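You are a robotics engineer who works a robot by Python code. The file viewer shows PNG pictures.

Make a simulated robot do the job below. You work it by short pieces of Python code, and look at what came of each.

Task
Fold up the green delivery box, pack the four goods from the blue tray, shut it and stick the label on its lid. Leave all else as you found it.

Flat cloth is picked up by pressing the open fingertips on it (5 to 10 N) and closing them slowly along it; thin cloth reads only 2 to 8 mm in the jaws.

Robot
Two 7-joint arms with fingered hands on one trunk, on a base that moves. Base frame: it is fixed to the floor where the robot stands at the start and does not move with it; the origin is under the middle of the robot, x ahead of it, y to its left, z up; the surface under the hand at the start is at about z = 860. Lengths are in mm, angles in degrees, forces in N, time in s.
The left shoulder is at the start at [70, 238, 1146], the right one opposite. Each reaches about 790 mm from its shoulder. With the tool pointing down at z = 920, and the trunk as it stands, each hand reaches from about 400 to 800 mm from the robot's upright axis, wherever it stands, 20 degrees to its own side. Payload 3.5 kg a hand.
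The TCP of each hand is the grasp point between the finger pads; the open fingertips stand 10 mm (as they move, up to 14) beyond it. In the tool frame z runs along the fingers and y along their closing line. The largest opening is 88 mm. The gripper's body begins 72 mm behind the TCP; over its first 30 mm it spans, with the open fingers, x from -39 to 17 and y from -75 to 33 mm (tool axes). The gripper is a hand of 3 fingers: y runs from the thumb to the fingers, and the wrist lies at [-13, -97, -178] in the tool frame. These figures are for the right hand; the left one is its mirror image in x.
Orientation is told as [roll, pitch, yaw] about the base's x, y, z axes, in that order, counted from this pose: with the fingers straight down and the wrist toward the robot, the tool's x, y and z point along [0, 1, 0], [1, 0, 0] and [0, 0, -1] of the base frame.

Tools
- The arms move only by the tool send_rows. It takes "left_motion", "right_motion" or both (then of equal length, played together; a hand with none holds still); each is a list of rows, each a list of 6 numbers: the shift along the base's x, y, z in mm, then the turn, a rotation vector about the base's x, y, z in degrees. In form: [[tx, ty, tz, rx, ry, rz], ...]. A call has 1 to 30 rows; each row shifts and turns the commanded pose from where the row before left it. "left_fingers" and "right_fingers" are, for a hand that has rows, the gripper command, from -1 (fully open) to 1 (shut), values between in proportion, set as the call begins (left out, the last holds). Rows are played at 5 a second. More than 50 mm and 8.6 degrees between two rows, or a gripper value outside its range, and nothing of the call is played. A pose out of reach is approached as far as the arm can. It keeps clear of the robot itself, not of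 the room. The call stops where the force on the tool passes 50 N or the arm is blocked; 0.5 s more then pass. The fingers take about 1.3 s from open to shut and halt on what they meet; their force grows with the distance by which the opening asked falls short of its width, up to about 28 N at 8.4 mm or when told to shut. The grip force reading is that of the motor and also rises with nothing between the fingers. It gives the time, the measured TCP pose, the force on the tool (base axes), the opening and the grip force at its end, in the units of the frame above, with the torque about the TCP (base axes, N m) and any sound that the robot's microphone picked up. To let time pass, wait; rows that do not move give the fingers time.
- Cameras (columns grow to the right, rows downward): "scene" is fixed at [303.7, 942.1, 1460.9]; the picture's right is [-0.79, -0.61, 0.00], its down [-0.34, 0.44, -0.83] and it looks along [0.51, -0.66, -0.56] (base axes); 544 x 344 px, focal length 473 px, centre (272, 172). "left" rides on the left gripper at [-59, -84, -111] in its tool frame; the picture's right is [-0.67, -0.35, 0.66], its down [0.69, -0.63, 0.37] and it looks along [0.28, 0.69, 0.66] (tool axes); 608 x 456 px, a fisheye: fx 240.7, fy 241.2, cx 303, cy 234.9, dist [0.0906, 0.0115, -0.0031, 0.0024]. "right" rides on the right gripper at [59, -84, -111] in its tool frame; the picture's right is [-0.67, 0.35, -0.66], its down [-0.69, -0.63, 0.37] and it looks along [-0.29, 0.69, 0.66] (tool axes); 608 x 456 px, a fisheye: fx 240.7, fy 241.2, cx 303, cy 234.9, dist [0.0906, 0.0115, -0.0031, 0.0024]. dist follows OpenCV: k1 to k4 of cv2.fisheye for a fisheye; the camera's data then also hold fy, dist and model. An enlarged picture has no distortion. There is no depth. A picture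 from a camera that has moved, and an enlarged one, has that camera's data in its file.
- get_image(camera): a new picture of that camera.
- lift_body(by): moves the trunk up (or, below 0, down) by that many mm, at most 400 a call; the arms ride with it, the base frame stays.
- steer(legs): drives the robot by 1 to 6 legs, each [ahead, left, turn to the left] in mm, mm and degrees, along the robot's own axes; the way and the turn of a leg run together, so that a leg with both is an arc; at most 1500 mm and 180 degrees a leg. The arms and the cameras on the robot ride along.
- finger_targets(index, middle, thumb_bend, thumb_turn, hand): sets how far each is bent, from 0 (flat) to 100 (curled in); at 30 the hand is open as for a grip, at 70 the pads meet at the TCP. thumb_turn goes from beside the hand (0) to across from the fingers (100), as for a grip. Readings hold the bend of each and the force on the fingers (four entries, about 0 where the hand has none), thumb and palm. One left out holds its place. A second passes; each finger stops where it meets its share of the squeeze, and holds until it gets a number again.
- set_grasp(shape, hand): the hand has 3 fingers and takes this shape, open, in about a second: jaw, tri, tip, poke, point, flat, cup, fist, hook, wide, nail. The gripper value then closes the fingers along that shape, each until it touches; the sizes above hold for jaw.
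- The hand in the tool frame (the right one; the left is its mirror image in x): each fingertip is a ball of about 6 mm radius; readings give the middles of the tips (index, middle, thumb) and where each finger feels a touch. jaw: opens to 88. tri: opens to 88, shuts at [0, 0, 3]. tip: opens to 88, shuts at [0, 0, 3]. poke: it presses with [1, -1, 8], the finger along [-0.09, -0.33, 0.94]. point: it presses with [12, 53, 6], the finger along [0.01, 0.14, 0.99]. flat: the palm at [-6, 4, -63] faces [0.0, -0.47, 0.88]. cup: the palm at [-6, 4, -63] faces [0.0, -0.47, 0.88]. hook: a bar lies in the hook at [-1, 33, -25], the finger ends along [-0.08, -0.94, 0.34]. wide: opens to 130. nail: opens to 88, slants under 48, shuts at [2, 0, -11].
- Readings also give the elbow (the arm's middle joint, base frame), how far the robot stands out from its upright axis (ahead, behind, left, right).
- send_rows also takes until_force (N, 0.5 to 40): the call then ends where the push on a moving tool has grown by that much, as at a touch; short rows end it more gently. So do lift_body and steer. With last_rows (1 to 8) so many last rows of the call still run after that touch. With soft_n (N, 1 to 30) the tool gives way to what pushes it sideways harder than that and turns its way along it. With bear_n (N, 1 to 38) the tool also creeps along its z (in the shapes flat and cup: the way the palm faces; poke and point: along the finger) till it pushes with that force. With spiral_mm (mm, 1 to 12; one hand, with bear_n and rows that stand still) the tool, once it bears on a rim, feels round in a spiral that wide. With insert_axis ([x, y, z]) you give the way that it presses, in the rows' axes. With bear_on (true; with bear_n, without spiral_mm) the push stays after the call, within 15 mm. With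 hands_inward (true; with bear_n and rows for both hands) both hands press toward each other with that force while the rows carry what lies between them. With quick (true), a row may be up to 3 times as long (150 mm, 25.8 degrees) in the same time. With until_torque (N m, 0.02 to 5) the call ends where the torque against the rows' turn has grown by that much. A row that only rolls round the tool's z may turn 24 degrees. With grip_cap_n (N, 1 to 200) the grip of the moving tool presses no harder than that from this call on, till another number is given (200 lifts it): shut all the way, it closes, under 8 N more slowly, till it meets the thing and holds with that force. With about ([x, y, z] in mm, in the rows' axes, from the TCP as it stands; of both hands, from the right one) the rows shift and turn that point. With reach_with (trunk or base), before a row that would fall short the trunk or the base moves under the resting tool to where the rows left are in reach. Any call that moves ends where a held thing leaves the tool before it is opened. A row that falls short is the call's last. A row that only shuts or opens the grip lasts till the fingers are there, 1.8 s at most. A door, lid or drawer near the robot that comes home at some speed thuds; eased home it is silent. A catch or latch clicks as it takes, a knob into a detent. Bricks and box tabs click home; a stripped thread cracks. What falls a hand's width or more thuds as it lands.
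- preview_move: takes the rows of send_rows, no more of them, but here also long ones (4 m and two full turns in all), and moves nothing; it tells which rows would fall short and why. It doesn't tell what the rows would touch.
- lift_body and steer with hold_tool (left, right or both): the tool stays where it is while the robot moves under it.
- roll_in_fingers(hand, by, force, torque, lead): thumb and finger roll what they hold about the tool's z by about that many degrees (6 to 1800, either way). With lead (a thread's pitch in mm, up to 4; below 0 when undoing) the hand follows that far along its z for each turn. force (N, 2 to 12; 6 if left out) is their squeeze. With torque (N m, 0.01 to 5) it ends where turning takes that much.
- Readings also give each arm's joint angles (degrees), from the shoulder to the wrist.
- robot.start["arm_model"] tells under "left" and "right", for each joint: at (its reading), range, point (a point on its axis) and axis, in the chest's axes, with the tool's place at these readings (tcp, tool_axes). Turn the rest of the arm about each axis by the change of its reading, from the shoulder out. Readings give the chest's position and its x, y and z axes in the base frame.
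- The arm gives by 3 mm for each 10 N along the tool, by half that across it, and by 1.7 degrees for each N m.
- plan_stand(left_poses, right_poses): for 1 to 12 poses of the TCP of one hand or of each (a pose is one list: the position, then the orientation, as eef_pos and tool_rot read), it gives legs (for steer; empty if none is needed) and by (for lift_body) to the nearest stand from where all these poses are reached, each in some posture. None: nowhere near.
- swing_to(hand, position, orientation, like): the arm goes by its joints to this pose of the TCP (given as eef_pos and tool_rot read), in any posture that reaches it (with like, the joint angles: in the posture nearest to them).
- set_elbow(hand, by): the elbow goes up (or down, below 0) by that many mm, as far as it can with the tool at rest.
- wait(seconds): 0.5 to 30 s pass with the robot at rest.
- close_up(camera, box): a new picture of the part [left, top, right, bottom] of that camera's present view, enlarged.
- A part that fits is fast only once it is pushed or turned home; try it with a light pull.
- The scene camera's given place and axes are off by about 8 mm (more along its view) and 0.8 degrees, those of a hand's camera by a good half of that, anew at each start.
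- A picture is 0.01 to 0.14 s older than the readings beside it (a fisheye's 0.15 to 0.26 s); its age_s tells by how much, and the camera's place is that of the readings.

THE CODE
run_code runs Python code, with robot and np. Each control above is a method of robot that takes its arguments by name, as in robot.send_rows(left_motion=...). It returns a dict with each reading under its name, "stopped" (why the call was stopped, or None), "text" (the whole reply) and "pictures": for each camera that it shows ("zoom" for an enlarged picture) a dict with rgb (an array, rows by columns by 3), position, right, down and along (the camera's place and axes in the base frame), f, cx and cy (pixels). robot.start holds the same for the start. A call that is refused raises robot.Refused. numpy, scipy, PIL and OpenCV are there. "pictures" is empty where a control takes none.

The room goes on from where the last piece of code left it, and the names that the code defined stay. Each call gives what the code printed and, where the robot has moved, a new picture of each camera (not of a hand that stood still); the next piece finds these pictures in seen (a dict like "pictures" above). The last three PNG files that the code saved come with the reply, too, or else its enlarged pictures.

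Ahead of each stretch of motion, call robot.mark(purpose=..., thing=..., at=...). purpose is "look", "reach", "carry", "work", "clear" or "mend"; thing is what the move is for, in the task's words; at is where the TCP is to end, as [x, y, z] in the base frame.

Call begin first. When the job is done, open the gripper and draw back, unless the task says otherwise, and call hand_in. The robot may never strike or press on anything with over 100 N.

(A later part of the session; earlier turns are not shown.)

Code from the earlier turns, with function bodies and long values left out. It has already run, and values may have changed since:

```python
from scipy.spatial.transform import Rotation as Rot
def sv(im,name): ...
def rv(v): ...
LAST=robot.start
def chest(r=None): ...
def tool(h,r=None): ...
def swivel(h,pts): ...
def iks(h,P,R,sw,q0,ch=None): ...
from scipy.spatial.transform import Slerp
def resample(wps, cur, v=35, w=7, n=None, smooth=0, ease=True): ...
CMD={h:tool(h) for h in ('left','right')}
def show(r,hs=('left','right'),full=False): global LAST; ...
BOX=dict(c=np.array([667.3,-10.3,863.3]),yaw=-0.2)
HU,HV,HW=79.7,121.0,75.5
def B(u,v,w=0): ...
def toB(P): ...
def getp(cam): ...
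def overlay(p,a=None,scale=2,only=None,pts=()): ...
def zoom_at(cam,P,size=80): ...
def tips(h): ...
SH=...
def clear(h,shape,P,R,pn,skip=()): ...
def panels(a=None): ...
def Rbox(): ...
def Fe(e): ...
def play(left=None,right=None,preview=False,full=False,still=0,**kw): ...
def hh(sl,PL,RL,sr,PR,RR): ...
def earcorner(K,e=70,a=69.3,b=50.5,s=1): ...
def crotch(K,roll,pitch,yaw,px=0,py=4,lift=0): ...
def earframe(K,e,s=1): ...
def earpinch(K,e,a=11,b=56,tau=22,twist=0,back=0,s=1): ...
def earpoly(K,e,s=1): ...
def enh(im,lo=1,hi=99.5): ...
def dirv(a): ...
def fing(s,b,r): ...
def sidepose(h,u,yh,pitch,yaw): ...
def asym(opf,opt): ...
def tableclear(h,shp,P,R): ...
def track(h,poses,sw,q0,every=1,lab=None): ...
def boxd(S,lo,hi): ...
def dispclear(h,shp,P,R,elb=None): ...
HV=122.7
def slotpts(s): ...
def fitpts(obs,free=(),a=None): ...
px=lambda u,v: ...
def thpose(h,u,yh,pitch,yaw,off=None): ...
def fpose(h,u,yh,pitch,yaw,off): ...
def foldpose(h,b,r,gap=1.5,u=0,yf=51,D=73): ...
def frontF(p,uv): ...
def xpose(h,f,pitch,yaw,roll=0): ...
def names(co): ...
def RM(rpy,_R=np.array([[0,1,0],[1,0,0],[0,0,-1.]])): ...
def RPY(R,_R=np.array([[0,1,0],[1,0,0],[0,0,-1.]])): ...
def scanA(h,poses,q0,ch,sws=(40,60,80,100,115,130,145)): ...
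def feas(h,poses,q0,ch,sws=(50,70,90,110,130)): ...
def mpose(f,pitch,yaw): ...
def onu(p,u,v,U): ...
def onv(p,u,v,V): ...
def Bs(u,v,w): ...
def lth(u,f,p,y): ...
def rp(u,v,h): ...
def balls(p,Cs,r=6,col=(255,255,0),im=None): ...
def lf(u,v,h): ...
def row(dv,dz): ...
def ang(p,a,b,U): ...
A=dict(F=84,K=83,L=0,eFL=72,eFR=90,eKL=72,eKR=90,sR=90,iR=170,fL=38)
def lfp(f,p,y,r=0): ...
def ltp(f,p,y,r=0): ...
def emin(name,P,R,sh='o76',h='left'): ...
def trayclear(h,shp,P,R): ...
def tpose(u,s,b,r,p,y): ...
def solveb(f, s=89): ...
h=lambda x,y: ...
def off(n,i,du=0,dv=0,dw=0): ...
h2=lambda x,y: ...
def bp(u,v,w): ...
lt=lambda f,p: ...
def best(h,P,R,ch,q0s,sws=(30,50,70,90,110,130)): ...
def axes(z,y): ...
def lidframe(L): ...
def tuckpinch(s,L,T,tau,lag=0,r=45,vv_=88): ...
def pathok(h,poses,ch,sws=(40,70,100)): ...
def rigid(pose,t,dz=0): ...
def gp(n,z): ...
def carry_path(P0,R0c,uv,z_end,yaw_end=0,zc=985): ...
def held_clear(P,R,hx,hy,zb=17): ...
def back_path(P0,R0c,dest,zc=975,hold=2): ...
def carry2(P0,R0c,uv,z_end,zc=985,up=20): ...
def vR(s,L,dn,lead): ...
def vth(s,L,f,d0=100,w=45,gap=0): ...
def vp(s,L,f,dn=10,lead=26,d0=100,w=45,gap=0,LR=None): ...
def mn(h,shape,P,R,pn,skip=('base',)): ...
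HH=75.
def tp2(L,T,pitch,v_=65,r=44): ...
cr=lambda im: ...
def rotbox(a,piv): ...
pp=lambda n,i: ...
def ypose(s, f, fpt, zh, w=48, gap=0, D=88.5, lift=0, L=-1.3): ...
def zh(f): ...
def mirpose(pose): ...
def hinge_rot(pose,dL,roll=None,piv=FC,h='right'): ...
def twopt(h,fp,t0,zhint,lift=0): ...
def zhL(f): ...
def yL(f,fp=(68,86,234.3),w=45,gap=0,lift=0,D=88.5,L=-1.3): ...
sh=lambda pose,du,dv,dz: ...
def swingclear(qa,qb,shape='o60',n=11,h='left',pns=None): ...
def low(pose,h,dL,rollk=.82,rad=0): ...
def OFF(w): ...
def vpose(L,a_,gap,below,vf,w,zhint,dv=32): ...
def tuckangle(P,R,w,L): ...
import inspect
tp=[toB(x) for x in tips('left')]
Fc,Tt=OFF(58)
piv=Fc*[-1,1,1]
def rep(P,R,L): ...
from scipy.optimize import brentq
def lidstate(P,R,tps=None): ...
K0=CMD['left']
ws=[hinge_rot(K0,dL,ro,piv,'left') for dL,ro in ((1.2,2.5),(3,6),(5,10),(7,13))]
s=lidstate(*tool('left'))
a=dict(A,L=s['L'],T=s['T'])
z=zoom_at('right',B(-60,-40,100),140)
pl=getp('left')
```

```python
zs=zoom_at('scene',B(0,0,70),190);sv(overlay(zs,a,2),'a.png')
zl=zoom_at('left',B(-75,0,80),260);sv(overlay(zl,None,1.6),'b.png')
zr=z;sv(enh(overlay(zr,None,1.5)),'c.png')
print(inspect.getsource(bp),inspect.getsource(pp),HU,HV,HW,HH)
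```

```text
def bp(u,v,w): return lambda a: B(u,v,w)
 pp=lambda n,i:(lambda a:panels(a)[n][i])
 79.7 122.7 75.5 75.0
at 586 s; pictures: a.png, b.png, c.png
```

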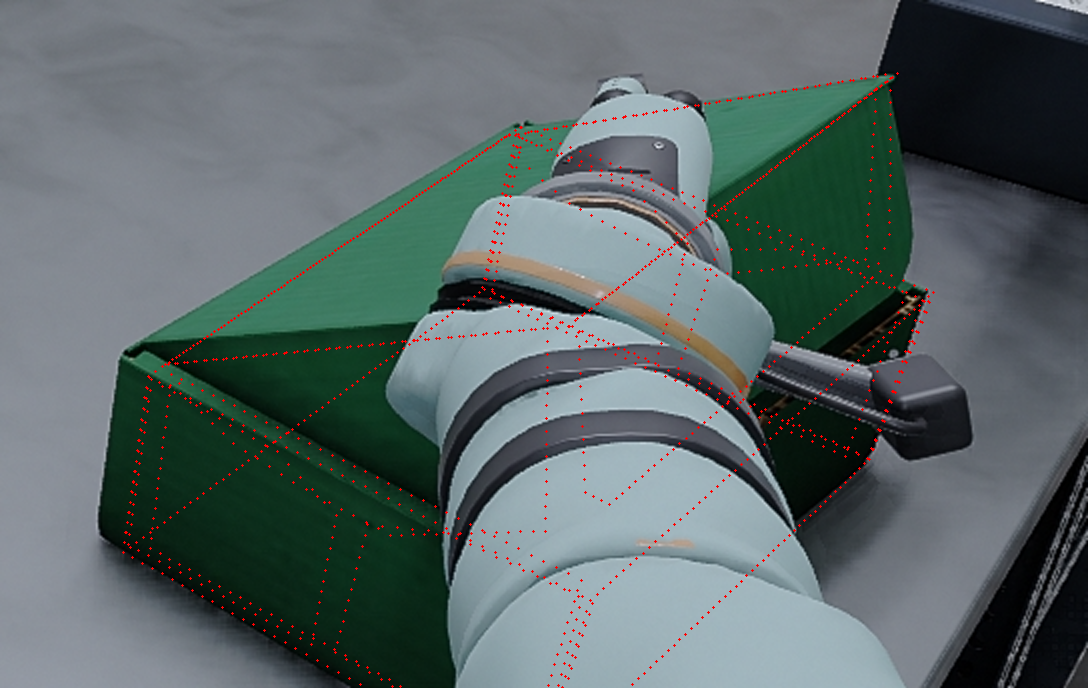

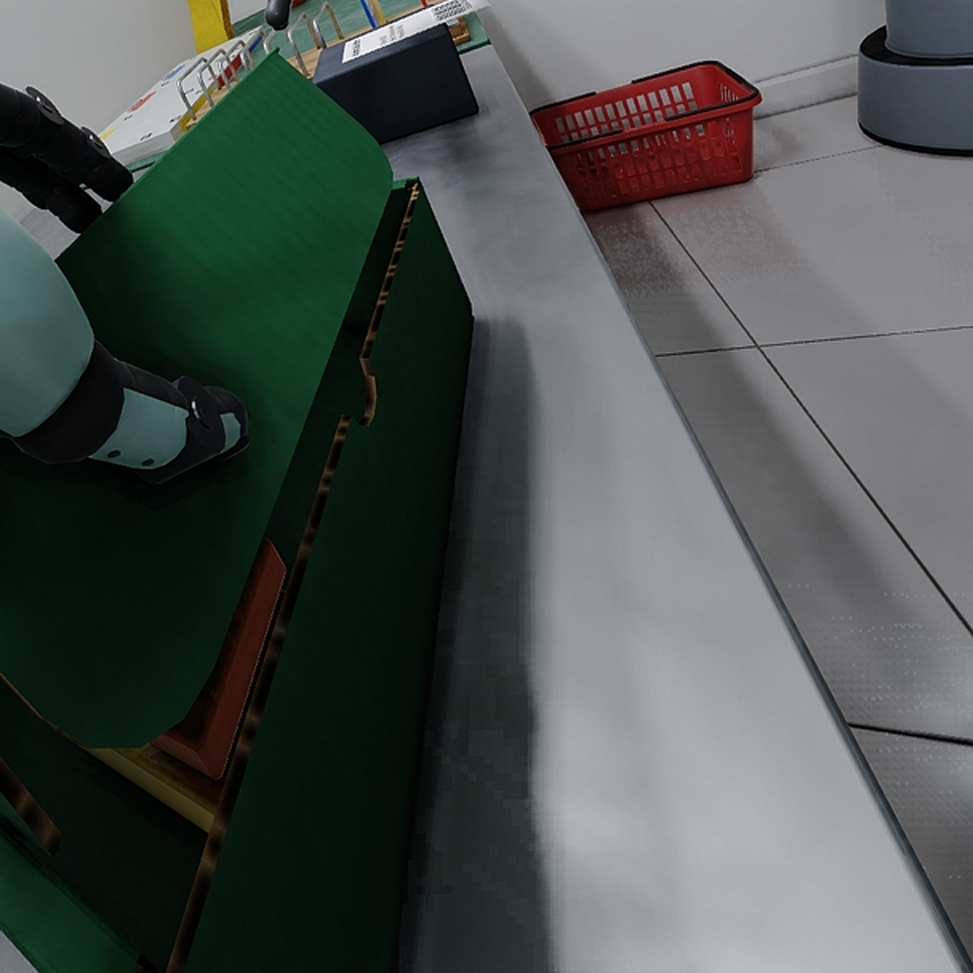

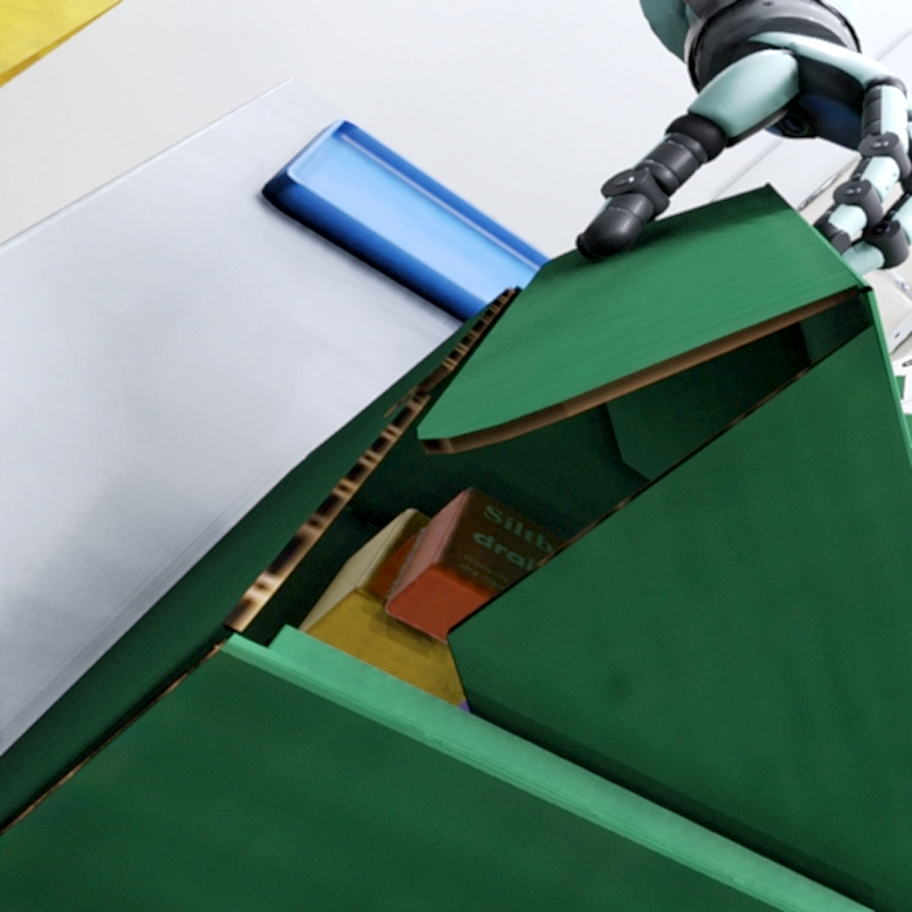

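```python
def sc(x,y,k): return ((x+.5)/k-.5,(y+.5)/k-.5)
Bold=dict(c=BOX['c'].copy(),yaw=BOX['yaw'])
obs=[(zs,bp(81,124,76),sc(121,357,2)),(zs,bp(81,124,-2),sc(99,535,2)),(zs,pp('L',3),sc(890,76,2)),(zs,bp(-82,-121,75),sc(927,291,2)),(zs,bp(81,-121,76),sc(525,122,2)),
     (zr,bp(-82,120,75),sc(513,290,1.5)),(zr,bp(-82,-120,75),sc(233,627,1.5)),(zr,pp('T',1),sc(769,187,1.5)),(zr,pp('T',0),sc(864,291,1.5)),(zr,pp('T',4),sc(425,445,1.5)),
     (zl,bp(-82,-120,75),sc(416,183,1.6)),(zl,bp(-81,-122,-2),sc(473,316,1.6)),(zl,pp('T',0),sc(277,52,1.6)),(zl,pp('T',3),sc(190,712,1.6))]
a=fitpts(obs,('L','T'),a);print(a['L'],a['T'])
print(lidstate(*tool('left')))
sv(overlay(zr,a,1.5,only=('F','T','L')),'a.png');sv(overlay(zl,a,1.6,only=('F','T','L')),'b.png');sv(overlay(zs,a,2,only=('F','T','L','sL','K')),'c.png')
```

```text
pose [524.94, 123.58, -10.2, 59.81, 94.25] res [-0.5, -3.0, -2.3, -2.2, -1.1, -0.8, -3.9, 0.7, -4.2, -1.8, -2.4, -2.7, -2.1, 1.3, -0.5, -2.0, -0.1, -2.9, -12.3, -0.1, -3.5, -1.7, -2.9, 1.4, -7.2, 0.1, -2.4, -0.1]
59.80763149926063 94.24785270350395
{'L': 60.9, 'T': np.float64(92.0), 'r': 46, 'edge': [-85.5, 88.5], 'th': [-81.6, 52.5, 112.8], 'a': [np.float64(6.4), np.float64(17.8)]}
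at 586 s; pictures: a.png, b.png, c.png
```

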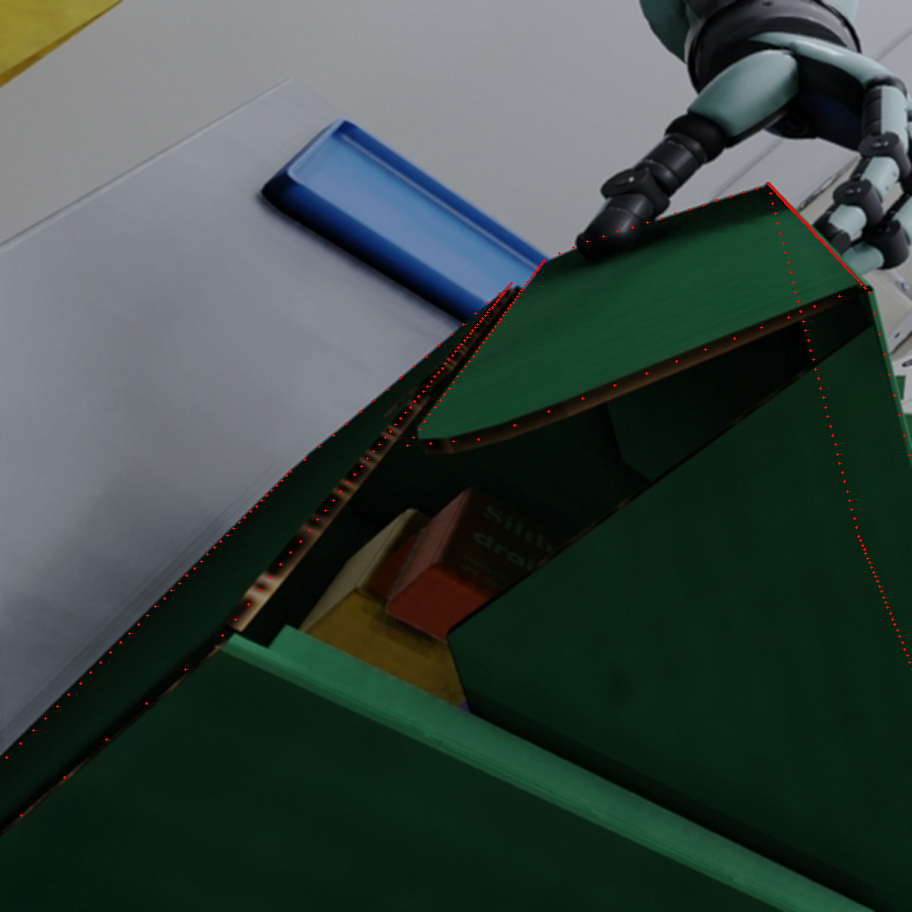

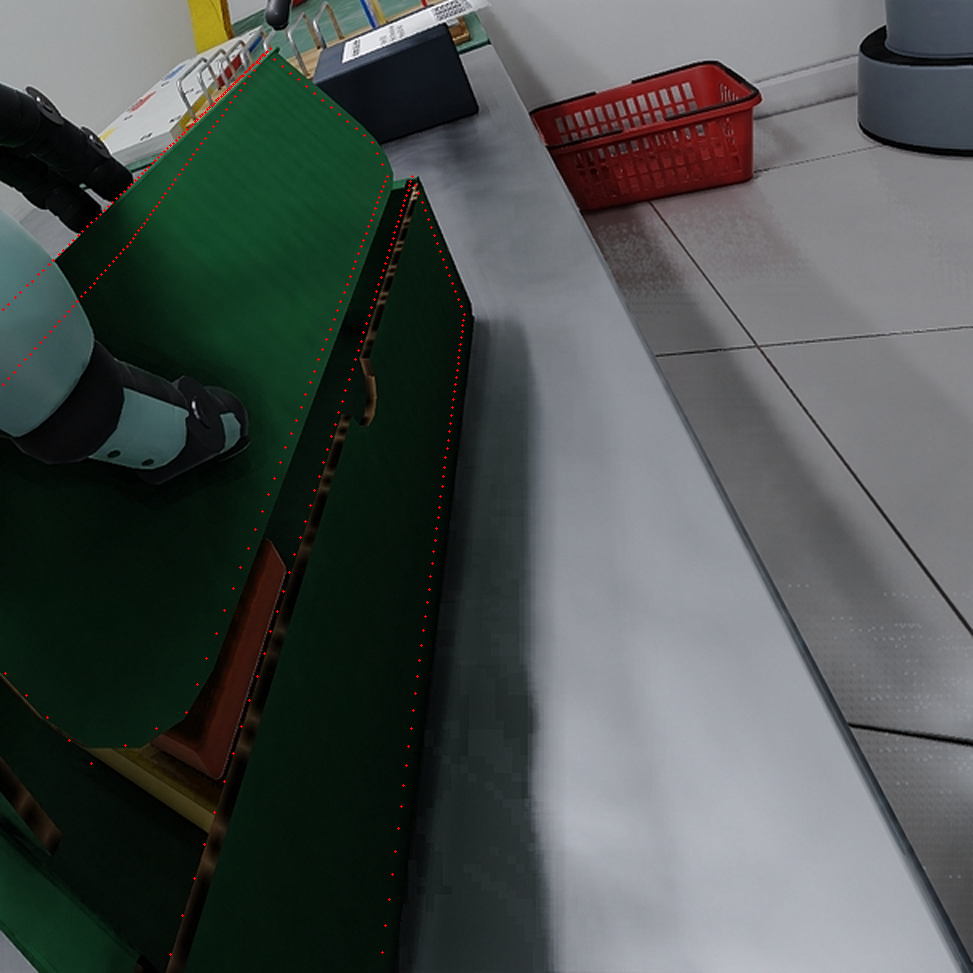

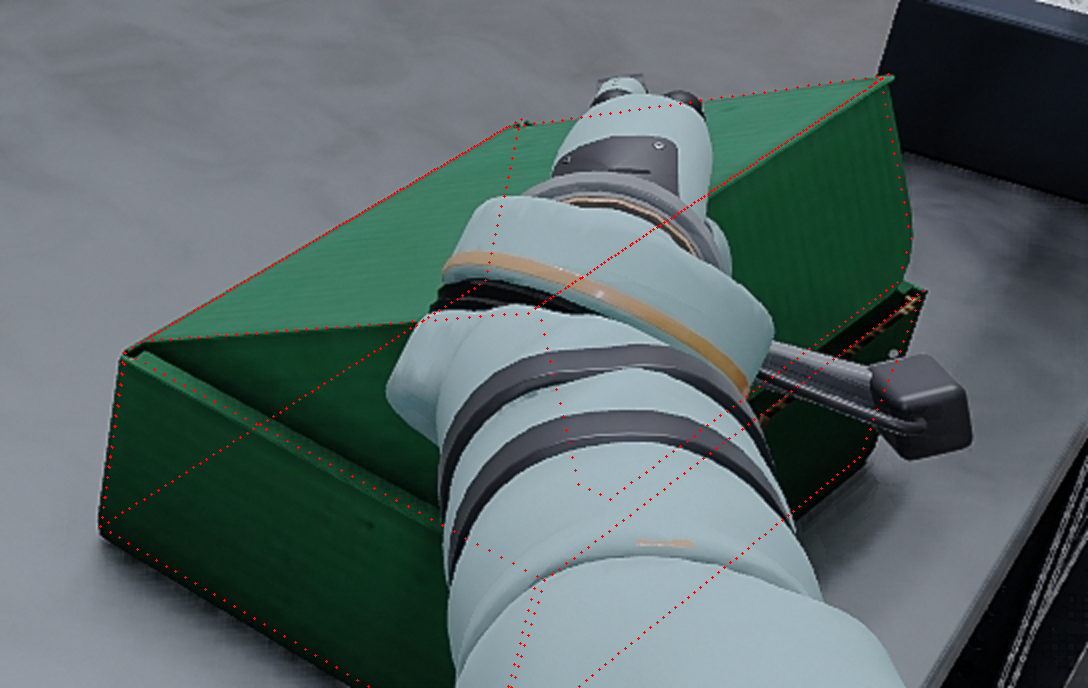

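```python
A.update(L=60.3,T=93.0);pn=panels(A)
print(LAST['right_fingertips'],LAST['right_joint angles'],LAST['right_elbow'],[toB(x).round(1) for x in tips('right')])
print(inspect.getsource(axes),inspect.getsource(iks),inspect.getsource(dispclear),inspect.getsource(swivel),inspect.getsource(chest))
cur=CMD['right'];print(Rbox().T@cur[1])
tr=np.array(LAST['right_fingertips'])
def bstop(u,vf,hf,tu,tv):
    # index ball centre at (u,vf,hf); tu: lean of hand backward, tv: lean to the right
    R=np.c_[[-1,0,0],[0,1,0],[0,0,-1]].astype(float);R=rv([0,tu,0])@rv([tv,0,0])@R
    for _ in range(3):
        e=R@(tr[0]-tr[2]);R=rv([0,0,np.degrees(np.arctan2(e[0],e[1]))])@R
    R=Rbox()@R;return B(u,vf,hf)-R@tr[0],R
for tu,tv,hf in ((10,0,55),(10,-12,60),(15,10,62),(0,10,62),(10,15,66)):
    P,R=bstop(88.5,45,hf,tu,tv);print(tu,tv,P.round(),RPY(R),[toB(P+R@t).round(1).tolist() for t in tr]);print('   ',clear('right','o80',P,R,pn,skip=('base',)),hh('o60',*tool('left'),'o80',P,R))
    print('   ',pathok('right',[cur,(P,R)],chest()))
```

```text
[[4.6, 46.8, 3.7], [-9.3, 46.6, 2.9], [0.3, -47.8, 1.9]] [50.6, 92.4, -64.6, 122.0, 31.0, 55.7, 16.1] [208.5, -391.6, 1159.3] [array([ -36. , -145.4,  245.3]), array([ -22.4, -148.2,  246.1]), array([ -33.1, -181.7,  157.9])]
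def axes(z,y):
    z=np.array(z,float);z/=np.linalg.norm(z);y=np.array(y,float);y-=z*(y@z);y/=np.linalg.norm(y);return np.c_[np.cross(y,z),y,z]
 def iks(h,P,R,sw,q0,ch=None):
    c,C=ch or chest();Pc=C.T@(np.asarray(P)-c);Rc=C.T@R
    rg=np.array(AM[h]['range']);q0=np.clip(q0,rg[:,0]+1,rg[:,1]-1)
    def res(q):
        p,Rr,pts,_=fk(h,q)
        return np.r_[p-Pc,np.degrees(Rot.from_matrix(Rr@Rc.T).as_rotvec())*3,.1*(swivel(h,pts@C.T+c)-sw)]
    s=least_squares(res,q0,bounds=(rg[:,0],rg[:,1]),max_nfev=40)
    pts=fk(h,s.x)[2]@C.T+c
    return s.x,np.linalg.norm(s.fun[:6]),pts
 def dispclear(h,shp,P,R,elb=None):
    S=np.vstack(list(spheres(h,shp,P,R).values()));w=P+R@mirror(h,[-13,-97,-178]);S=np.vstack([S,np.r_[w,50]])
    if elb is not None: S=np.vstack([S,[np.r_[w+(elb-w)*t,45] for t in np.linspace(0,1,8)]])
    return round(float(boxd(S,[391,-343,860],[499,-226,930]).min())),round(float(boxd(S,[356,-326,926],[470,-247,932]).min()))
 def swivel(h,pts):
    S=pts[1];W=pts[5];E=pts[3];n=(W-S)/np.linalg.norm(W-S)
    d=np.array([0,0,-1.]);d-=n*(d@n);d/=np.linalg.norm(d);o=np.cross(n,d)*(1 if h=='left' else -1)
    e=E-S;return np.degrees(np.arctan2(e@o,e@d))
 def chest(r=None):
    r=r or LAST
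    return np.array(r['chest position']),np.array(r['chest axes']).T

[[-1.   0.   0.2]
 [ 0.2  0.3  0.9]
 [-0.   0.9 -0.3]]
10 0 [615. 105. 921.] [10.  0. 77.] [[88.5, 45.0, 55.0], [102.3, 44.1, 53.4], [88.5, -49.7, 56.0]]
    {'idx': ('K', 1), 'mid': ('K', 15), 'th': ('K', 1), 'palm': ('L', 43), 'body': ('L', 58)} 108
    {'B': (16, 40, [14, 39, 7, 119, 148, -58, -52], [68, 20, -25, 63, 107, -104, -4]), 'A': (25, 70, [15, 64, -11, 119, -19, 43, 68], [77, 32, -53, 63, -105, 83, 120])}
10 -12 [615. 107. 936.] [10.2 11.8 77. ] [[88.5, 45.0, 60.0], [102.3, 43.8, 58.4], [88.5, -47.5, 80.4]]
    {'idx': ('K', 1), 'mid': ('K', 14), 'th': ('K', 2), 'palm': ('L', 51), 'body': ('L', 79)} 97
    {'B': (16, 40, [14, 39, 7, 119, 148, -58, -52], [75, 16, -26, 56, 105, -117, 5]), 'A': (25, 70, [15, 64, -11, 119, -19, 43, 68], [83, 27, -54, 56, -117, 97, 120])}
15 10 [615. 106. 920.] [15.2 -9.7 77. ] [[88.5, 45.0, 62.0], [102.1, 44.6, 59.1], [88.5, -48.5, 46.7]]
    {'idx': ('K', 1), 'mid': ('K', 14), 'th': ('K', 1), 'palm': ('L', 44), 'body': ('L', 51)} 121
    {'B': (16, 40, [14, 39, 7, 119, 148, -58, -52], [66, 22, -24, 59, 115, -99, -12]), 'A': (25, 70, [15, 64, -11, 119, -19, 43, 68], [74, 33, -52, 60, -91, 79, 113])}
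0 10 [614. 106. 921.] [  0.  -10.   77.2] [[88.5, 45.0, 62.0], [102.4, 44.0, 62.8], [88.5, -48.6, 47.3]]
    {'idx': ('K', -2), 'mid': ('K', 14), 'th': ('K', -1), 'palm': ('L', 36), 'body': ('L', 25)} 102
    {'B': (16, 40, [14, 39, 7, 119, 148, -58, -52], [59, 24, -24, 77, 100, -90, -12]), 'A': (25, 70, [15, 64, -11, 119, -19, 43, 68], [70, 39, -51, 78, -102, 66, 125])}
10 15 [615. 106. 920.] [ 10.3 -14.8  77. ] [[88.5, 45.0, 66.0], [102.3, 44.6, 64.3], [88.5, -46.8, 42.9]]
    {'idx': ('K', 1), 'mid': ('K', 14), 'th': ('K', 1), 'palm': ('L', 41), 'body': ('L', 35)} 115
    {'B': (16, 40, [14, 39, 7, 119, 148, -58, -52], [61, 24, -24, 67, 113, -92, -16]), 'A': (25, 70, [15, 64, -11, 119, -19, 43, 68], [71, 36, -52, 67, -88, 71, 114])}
at 586 s; pictures: none, as the robot has not moved
```

```python
Pf,Rf=bstop(88.5,45,60,15,8)
Rf=rv([0,0,1.5])@Rf;Pf=B(88.5,45,60)-Rf@tr[0]
ub=Rbox()
Rm=Slerp([0,1],Rot.from_matrix([cur[1],Rf]))(0.7).as_matrix()
wps=[(Pf+ub@[-8,-45,105],Rm),(Pf+ub@[18,-5,45],Rf),(Pf+ub@[14,0,8],Rf),(Pf+ub@[7,0,0],Rf)]
path=resample(wps,cur,v=32,w=7,smooth=1)
for P,R in path: print(P.round(),RPY(R),mn('right','o80',P,R,pn),hh('o60',*tool('left'),'o80',P,R))
qs=track('right',path,75,LAST['right_joint angles'],every=3)
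play(right=path,preview=True)
```

```text
[ 478.  -26. 1063.] [ -5.2 -66.5  76.7] ('th', 'fR', 55) 151
[ 495.  -13. 1058.] [ -1.5 -60.   75. ] ('th', 'fR', 46) 132
[ 516.    2. 1051.] [  1.3 -53.4  74.2] ('th', 'fR', 37) 116
[ 536.   16. 1045.] [  3.7 -46.8  74. ] ('th', 'fR', 33) 104
[ 557.   31. 1038.] [  5.7 -40.2  74.2] ('th', 'fR', 34) 95
[ 577.   46. 1032.] [  7.7 -33.7  74.7] ('th', 'L', 40) 95
[ 595.   60. 1022.] [  9.5 -27.1  75.4] ('th', 'L', 43) 100
[ 610.   73. 1006.] [ 11.3 -20.6  76.2] ('th', 'L', 39) 107
[621.  85. 985.] [ 13.2 -14.1  77.3] ('th', 'K', 31) 117
[629.  96. 961.] [15.1 -7.7 78.5] ('th', 'K', 22) 128
[629. 101. 937.] [15.1 -7.7 78.5] ('idx', 'L', 15) 132
[623. 104. 919.] [15.1 -7.7 78.5] ('idx', 'K', 8) 129
0 [ 477.6  -25.7 1063.3] [ -5.2 -66.5  76.7] q [ 21.  69. -18. 117. -15.  41.  67.] 0.0 elb [ 186. -376. 1031.]
3 [ 536.2   16.5 1044.7] [  3.7 -46.8  74. ] q [ 47.  66. -34. 105. -47.  44. 102.] 0.0 elb [ 275. -346. 1063.]
6 [ 595.4   60.  1022.1] [  9.5 -27.1  75.4] q [ 70.  53. -49.  83. -70.  63. 116.] 0.0 elb [ 361. -274. 1096.]
9 [629.3  95.5 961.3] [15.1 -7.7 78.5] q [ 82.  34. -57.  54. -88.  85. 109.] 0.0 elb [ 410. -168. 1106.]
11 [622.9 104.1 919.4] [15.1 -7.7 78.5] q [ 79.  32. -58.  54. -87.  81. 109.] 0.0 elb [ 406. -164. 1084.]
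12 rows: every row is in reach
right fingertips at the last pose, as now bent (base frame): [[626.0, 151.0, 922.0], [639.0, 149.0, 918.0], [612.0, 58.0, 910.0]]
at 586 s; pictures: scene
```

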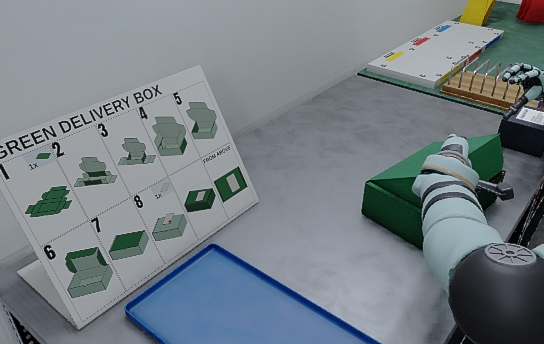

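```python
robot.mark(purpose='reach',thing='back wall of the green delivery box (to steady it)',at=path[-1][0].round().tolist())
r=play(right=path,full=True)
print([toB(x).round(1) for x in tips('right')])
if not r['stopped']:
    d=toB(tips('right')[0])[0]-88.5
    e=-(d+13.0)
    ws=[(CMD['right'][0]+ub@[e*k,0,0],Rf) for k in (.3,.6,.85,1)]
    robot.mark(purpose='work',thing='green delivery box (held from behind against the tuck flap)',at=ws[-1][0].round().tolist())
    r=play(right=ws,until_force=12,full=True);show(r,('left',))
    print([toB(x).round(1) for x in tips('right')],[toB(x).round(1) for x in tips('left')])
zl=zoom_at('left',B(-75,0,80),260);sv(overlay(zl,a,1.6,only=('F','T','L')),'b.png')
zs=zoom_at('scene',B(0,0,70),190);sv(overlay(zs,a,2,only=('F','T','L','sL','K')),'a.png')
```

```text
t 590.0 stopped None
  right [622.7, 105.5, 916.9] [15.6, -7.3, 78.4] F [0.3, 0.2, 0.2] w 81.1 gf 0.1 ff [0.1, 0.0, 0.0, 0.0, 0.0, 0.1] touch None
     q [101.9, 33.9, -114.4, 55.3, -20.8, 62.1, 91.5] elbow [418.4, -140.4, 1185.7] wide bend [32.0, 33.0, 33.0, 97.0] tips [[4.6, 46.8, 3.7], [-9.3, 46.6, 2.9], [0.3, -47.8, 1.9]]
   ['stops so far: 2, the hardest at 53 N']
   base [45.0, 130.7, 0.3] chest [61.1, 133.0, 1147.3] [-223.0, 232.0]
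[array([95.1, 46.4, 57.2]), array([108.7,  46.2,  54.3]), array([ 97.5, -47.6,  45.8])]
t 591.4 stopped None
  right [605.2, 106.6, 916.8] [15.2, -7.2, 78.2] F [5.7, -1.4, 0.0] w 80.2 gf 0.0 ff [5.0, 0.1, 0.0, 0.0, 0.1, 0.0] touch [[6.0, 48.6, 4.5], None, None]
     q [103.5, 37.3, -114.5, 64.2, -19.8, 55.7, 94.5] elbow [413.6, -154.5, 1196.5] wide bend [33.0, 33.0, 33.0, 97.0] tips [[2.7, 47.1, 3.2], [-9.3, 46.6, 2.9], [0.3, -47.8, 1.9]]
   ['stops so far: 2, the hardest at 53 N']
   base [45.1, 130.7, 0.3] chest [61.0, 132.8, 1146.7] [-223.0, 232.0]
t 591.4 stopped None
  left [469.6, 167.6, 997.3] [-23.7, -33.8, -57.0] F [-2.5, -0.4, 2.5] w 58.6 gf 0.0 ff [0.0, 0.0, 0.1, 0.0, 3.4, 0.0] touch [None, None, [1.0, -37.5, 6.7]]
   ['stops so far: 2, the hardest at 53 N']
[array([79.9, 44.6, 57. ]), array([91.5, 44.1, 54.1]), array([ 79.9, -49.7,  45.8])] [array([-45.6,   7.5, 153.1]), array([-35.2,  14.5, 147.8]), array([-84.8,  51.8, 113. ])]
at 592 s; pictures: scene, right, b.png, a.png
```

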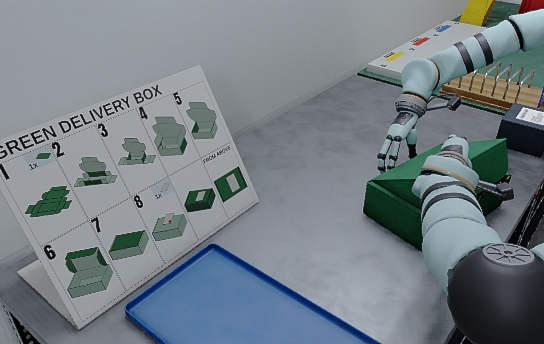

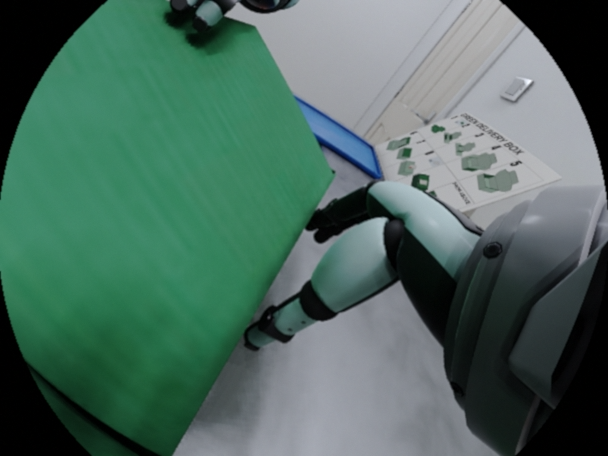

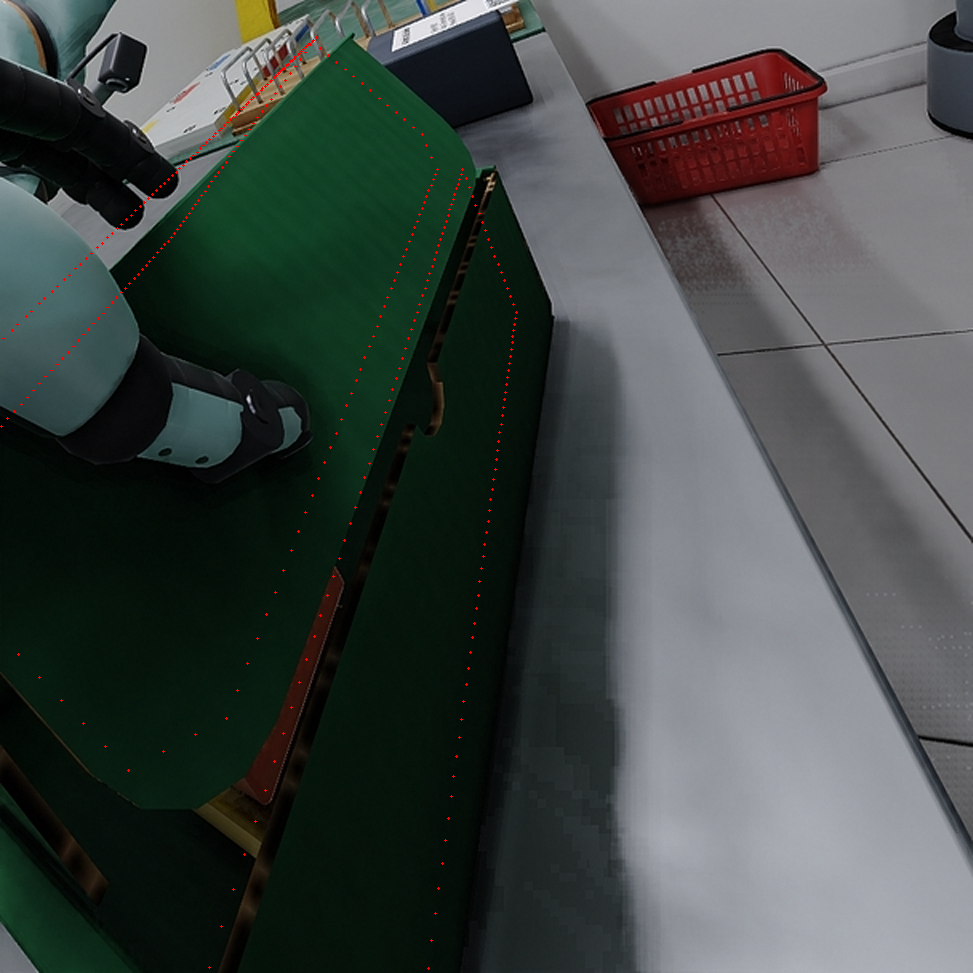

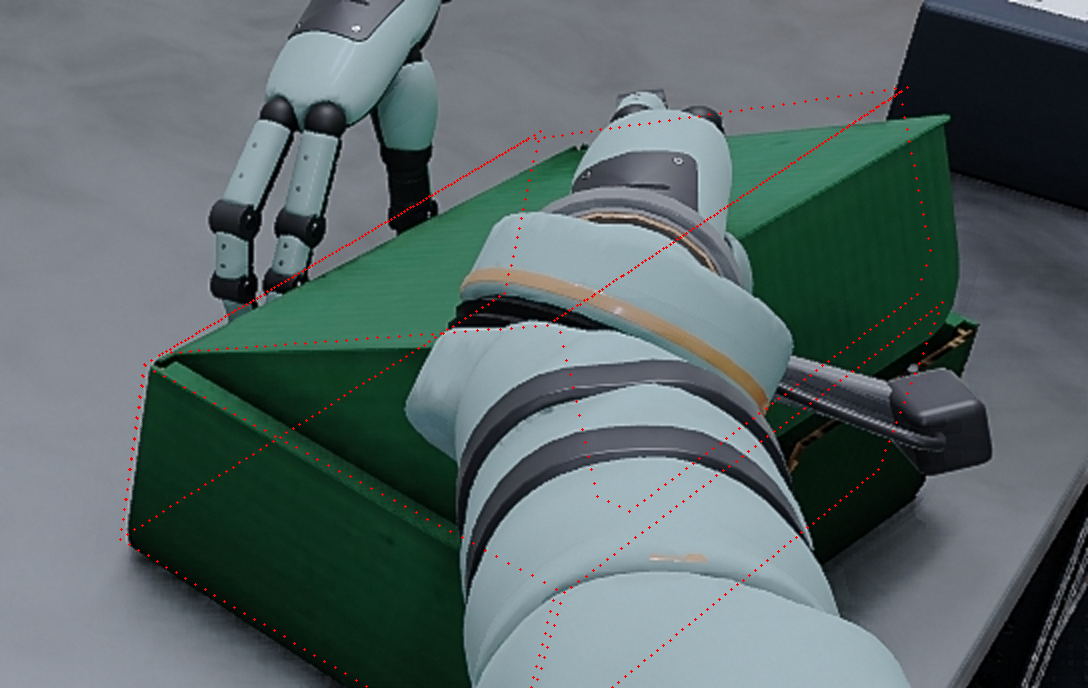

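```python
obs=[(zs,bp(81,124,76),sc(149,365,2)),(zs,bp(81,124,-2),sc(128,541,2)),(zs,pp('L',3),sc(946,117,2)),(zs,bp(-82,-121,75),sc(975,323,2)),(zs,bp(81,-121,76),sc(580,146,2)),(zs,bp(-81,-122,-2),sc(922,485,2)),
     (zl,bp(-82,-120,75),sc(493,174,1.6)),(zl,bp(-81,-122,-2),sc(552,316,1.6)),(zl,pp('T',0),sc(352,39,1.6)),(zl,pp('T',3),sc(245,780,1.6))]
a=fitpts(obs,('L','T'),a);print(a['L'],a['T'])
print(lidstate(*tool('left')))
print([toB(x).round(1) for x in tips('right')],[toB(x).round(1) for x in tips('left')])
sv(overlay(zl,a,1.6,only=('F','T','L')),'b.png');sv(overlay(zs,a,2,only=('F','T','L','sL','K')),'a.png')
pl=getp('left');sv(enh(overlay(pl,a,2,only=('F','T','L'))),'c.png')
```

```text
pose [516.58, 125.07, -12.87, 61.94, 96.86] res [2.1, -1.2, -0.4, 0.5, -0.1, 1.4, -1.6, 1.2, -3.4, -2.3, -5.6, 6.2, 1.7, -2.0, 2.2, 2.7, -0.5, 0.4, 0.2, -0.5]
61.94260441787761 96.86443577677977
{'L': 59.5, 'T': np.float64(96.3), 'r': 48, 'edge': [-80.5, 90.2], 'th': [-78.6, 48.2, 113.0], 'a': [np.float64(12.7), np.float64(24.1)]}
[array([86.2, 48.7, 57. ]), array([97.9, 48.8, 54.1]), array([ 90.6, -45.5,  45.8])] [array([-37.4,   5.8, 153.1]), array([-27.3,  13.3, 147.8]), array([-78.6,  48.2, 113. ])]
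at 592 s; pictures: b.png, a.png, c.png
```

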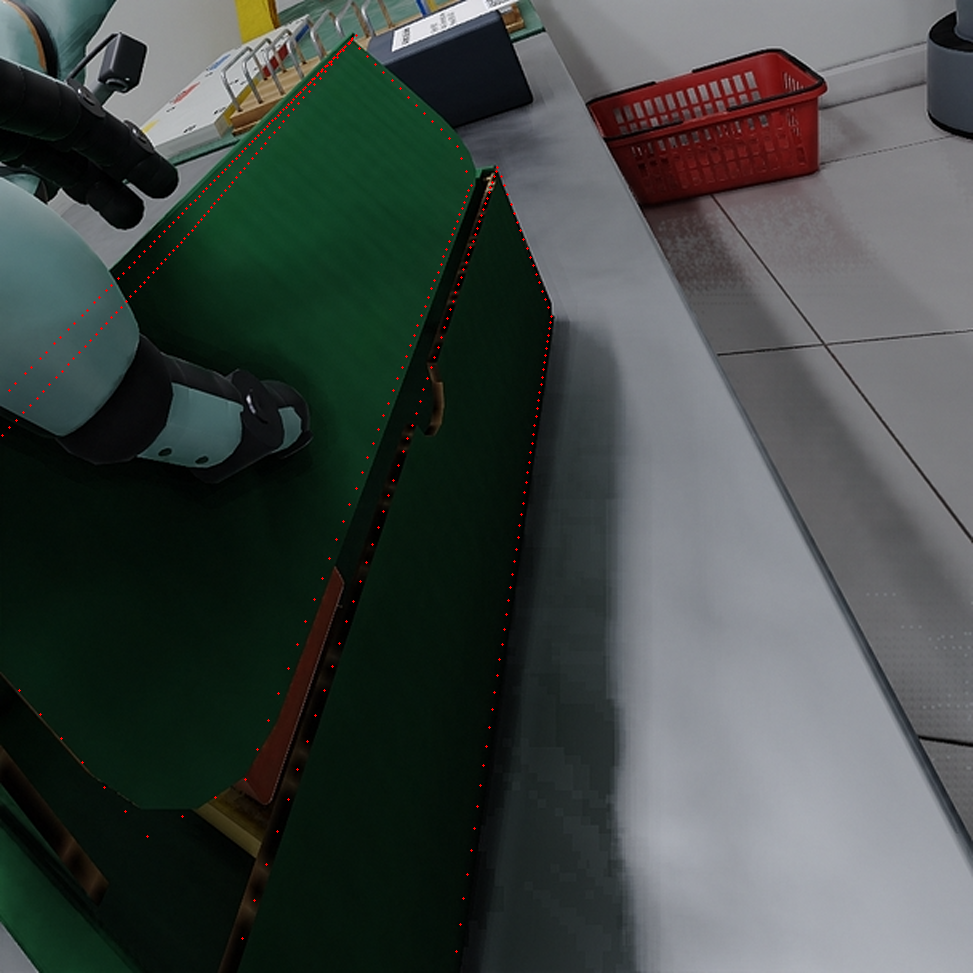

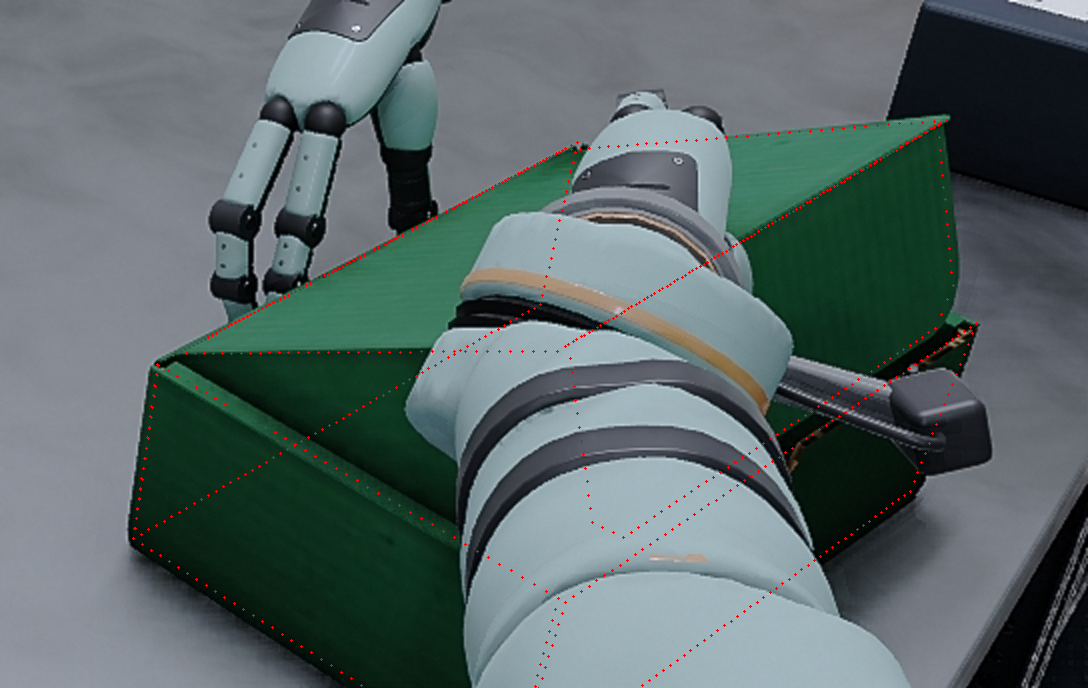

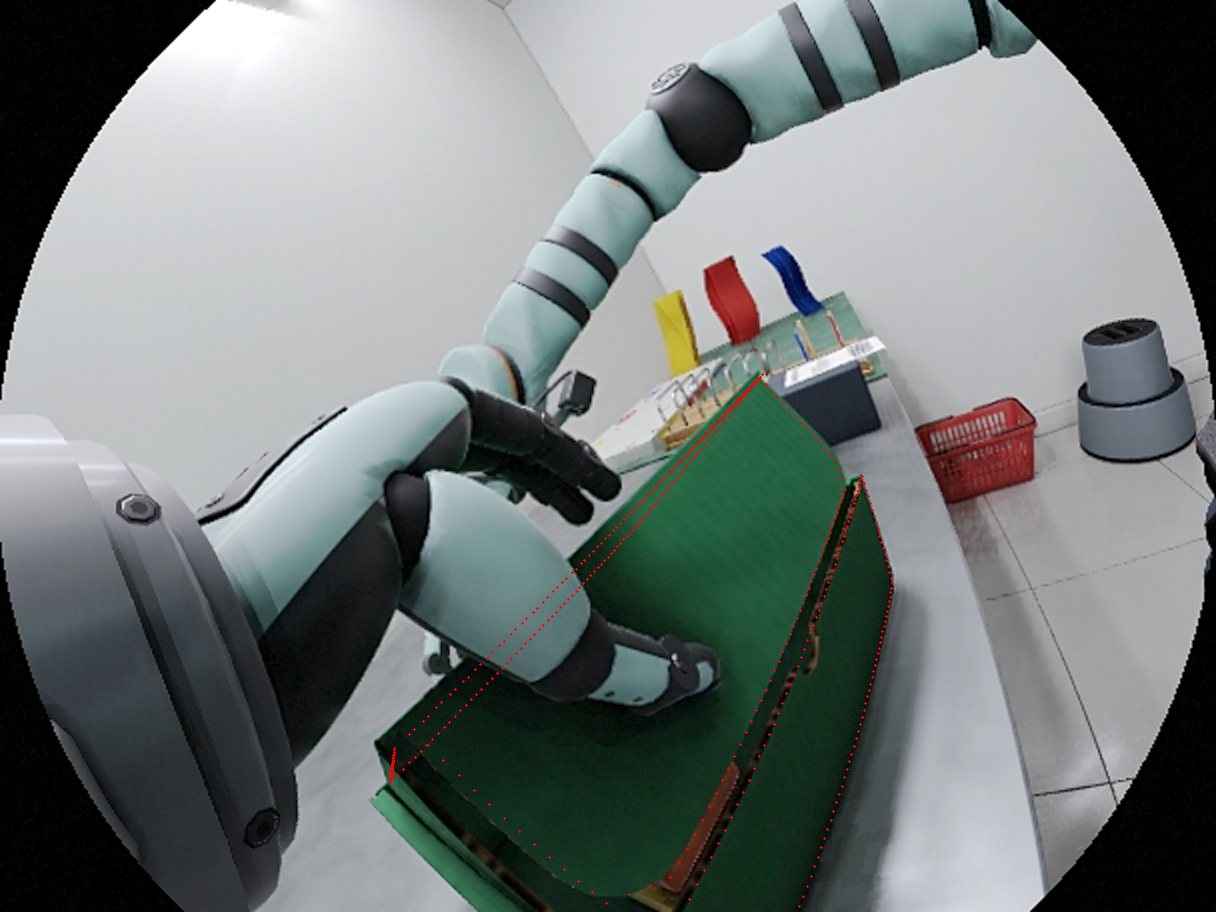

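```python
ub=Rbox();K1=CMD['left']
ws=[(K1[0]+ub@np.array([10,0,-1.0])*k,K1[1]) for k in (.25,.55,.85,1)]
robot.mark(purpose='work',thing='tuck flap of the green delivery box',at=ws[-1][0].round().tolist())
r=play(left=ws,until_force=8,full=True);show(r,('right',))
print([toB(x).round(1) for x in tips('right')],[toB(x).round(1) for x in tips('left')]);s=lidstate(*tool('left'));print(s)
zl=zoom_at('left',B(-75,0,80),260);sv(overlay(zl,a,1.6,only=('F','T','L')),'b.png')
zs=zoom_at('scene',B(0,0,70),190);sv(overlay(zs,a,2,only=('F','T','L','sL','K')),'a.png')
```

```text
t 593.1 stopped None
  left [478.9, 164.5, 995.9] [-23.7, -33.8, -57.0] F [-4.0, 0.8, 1.5] w 58.4 gf 0.1 ff [0.1, 0.1, 0.0, 0.0, 4.5, 0.0] touch [None, None, [5.1, -33.7, 3.1]]
     q [74.8, 69.4, -76.4, 119.6, -28.3, 11.0, 122.6] elbow [317.7, 597.4, 1143.6] wide bend [44.0, 43.0, 44.0, 100.0] tips [[-4.8, 35.9, 3.2], [8.7, 36.6, 2.8], [1.6, -35.5, 1.9]]
   ['stops so far: 2, the hardest at 53 N']
   base [45.0, 130.7, 0.3] chest [61.0, 133.3, 1146.6] [-223.0, 232.0]
t 593.1 stopped None
  right [605.4, 106.7, 917.1] [15.2, -7.1, 78.1] F [5.4, -0.2, -0.5] w 81.4 gf 0.1 ff [5.4, 0.1, 0.0, 0.0, 0.0, 0.0] touch [[8.9, 48.9, 6.1], None, None]
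   ['stops so far: 2, the hardest at 53 N']
[array([84. , 46.9, 56.7]), array([98.1, 48.9, 54.4]), array([ 90.7, -45.3,  46.2])] [array([-27.7,   4.8, 151.7]), array([-16.5,  11.4, 147.9]), array([-65.2,  50.2, 110.9])]
{'L': 57.9, 'T': np.float64(112.7), 'r': 48, 'edge': [-61.2, 88.8], 'th': [-65.2, 50.2, 110.9], 'a': [np.float64(21.6), np.float64(33.1)]}
at 593 s; pictures: scene, left, b.png, a.png
```

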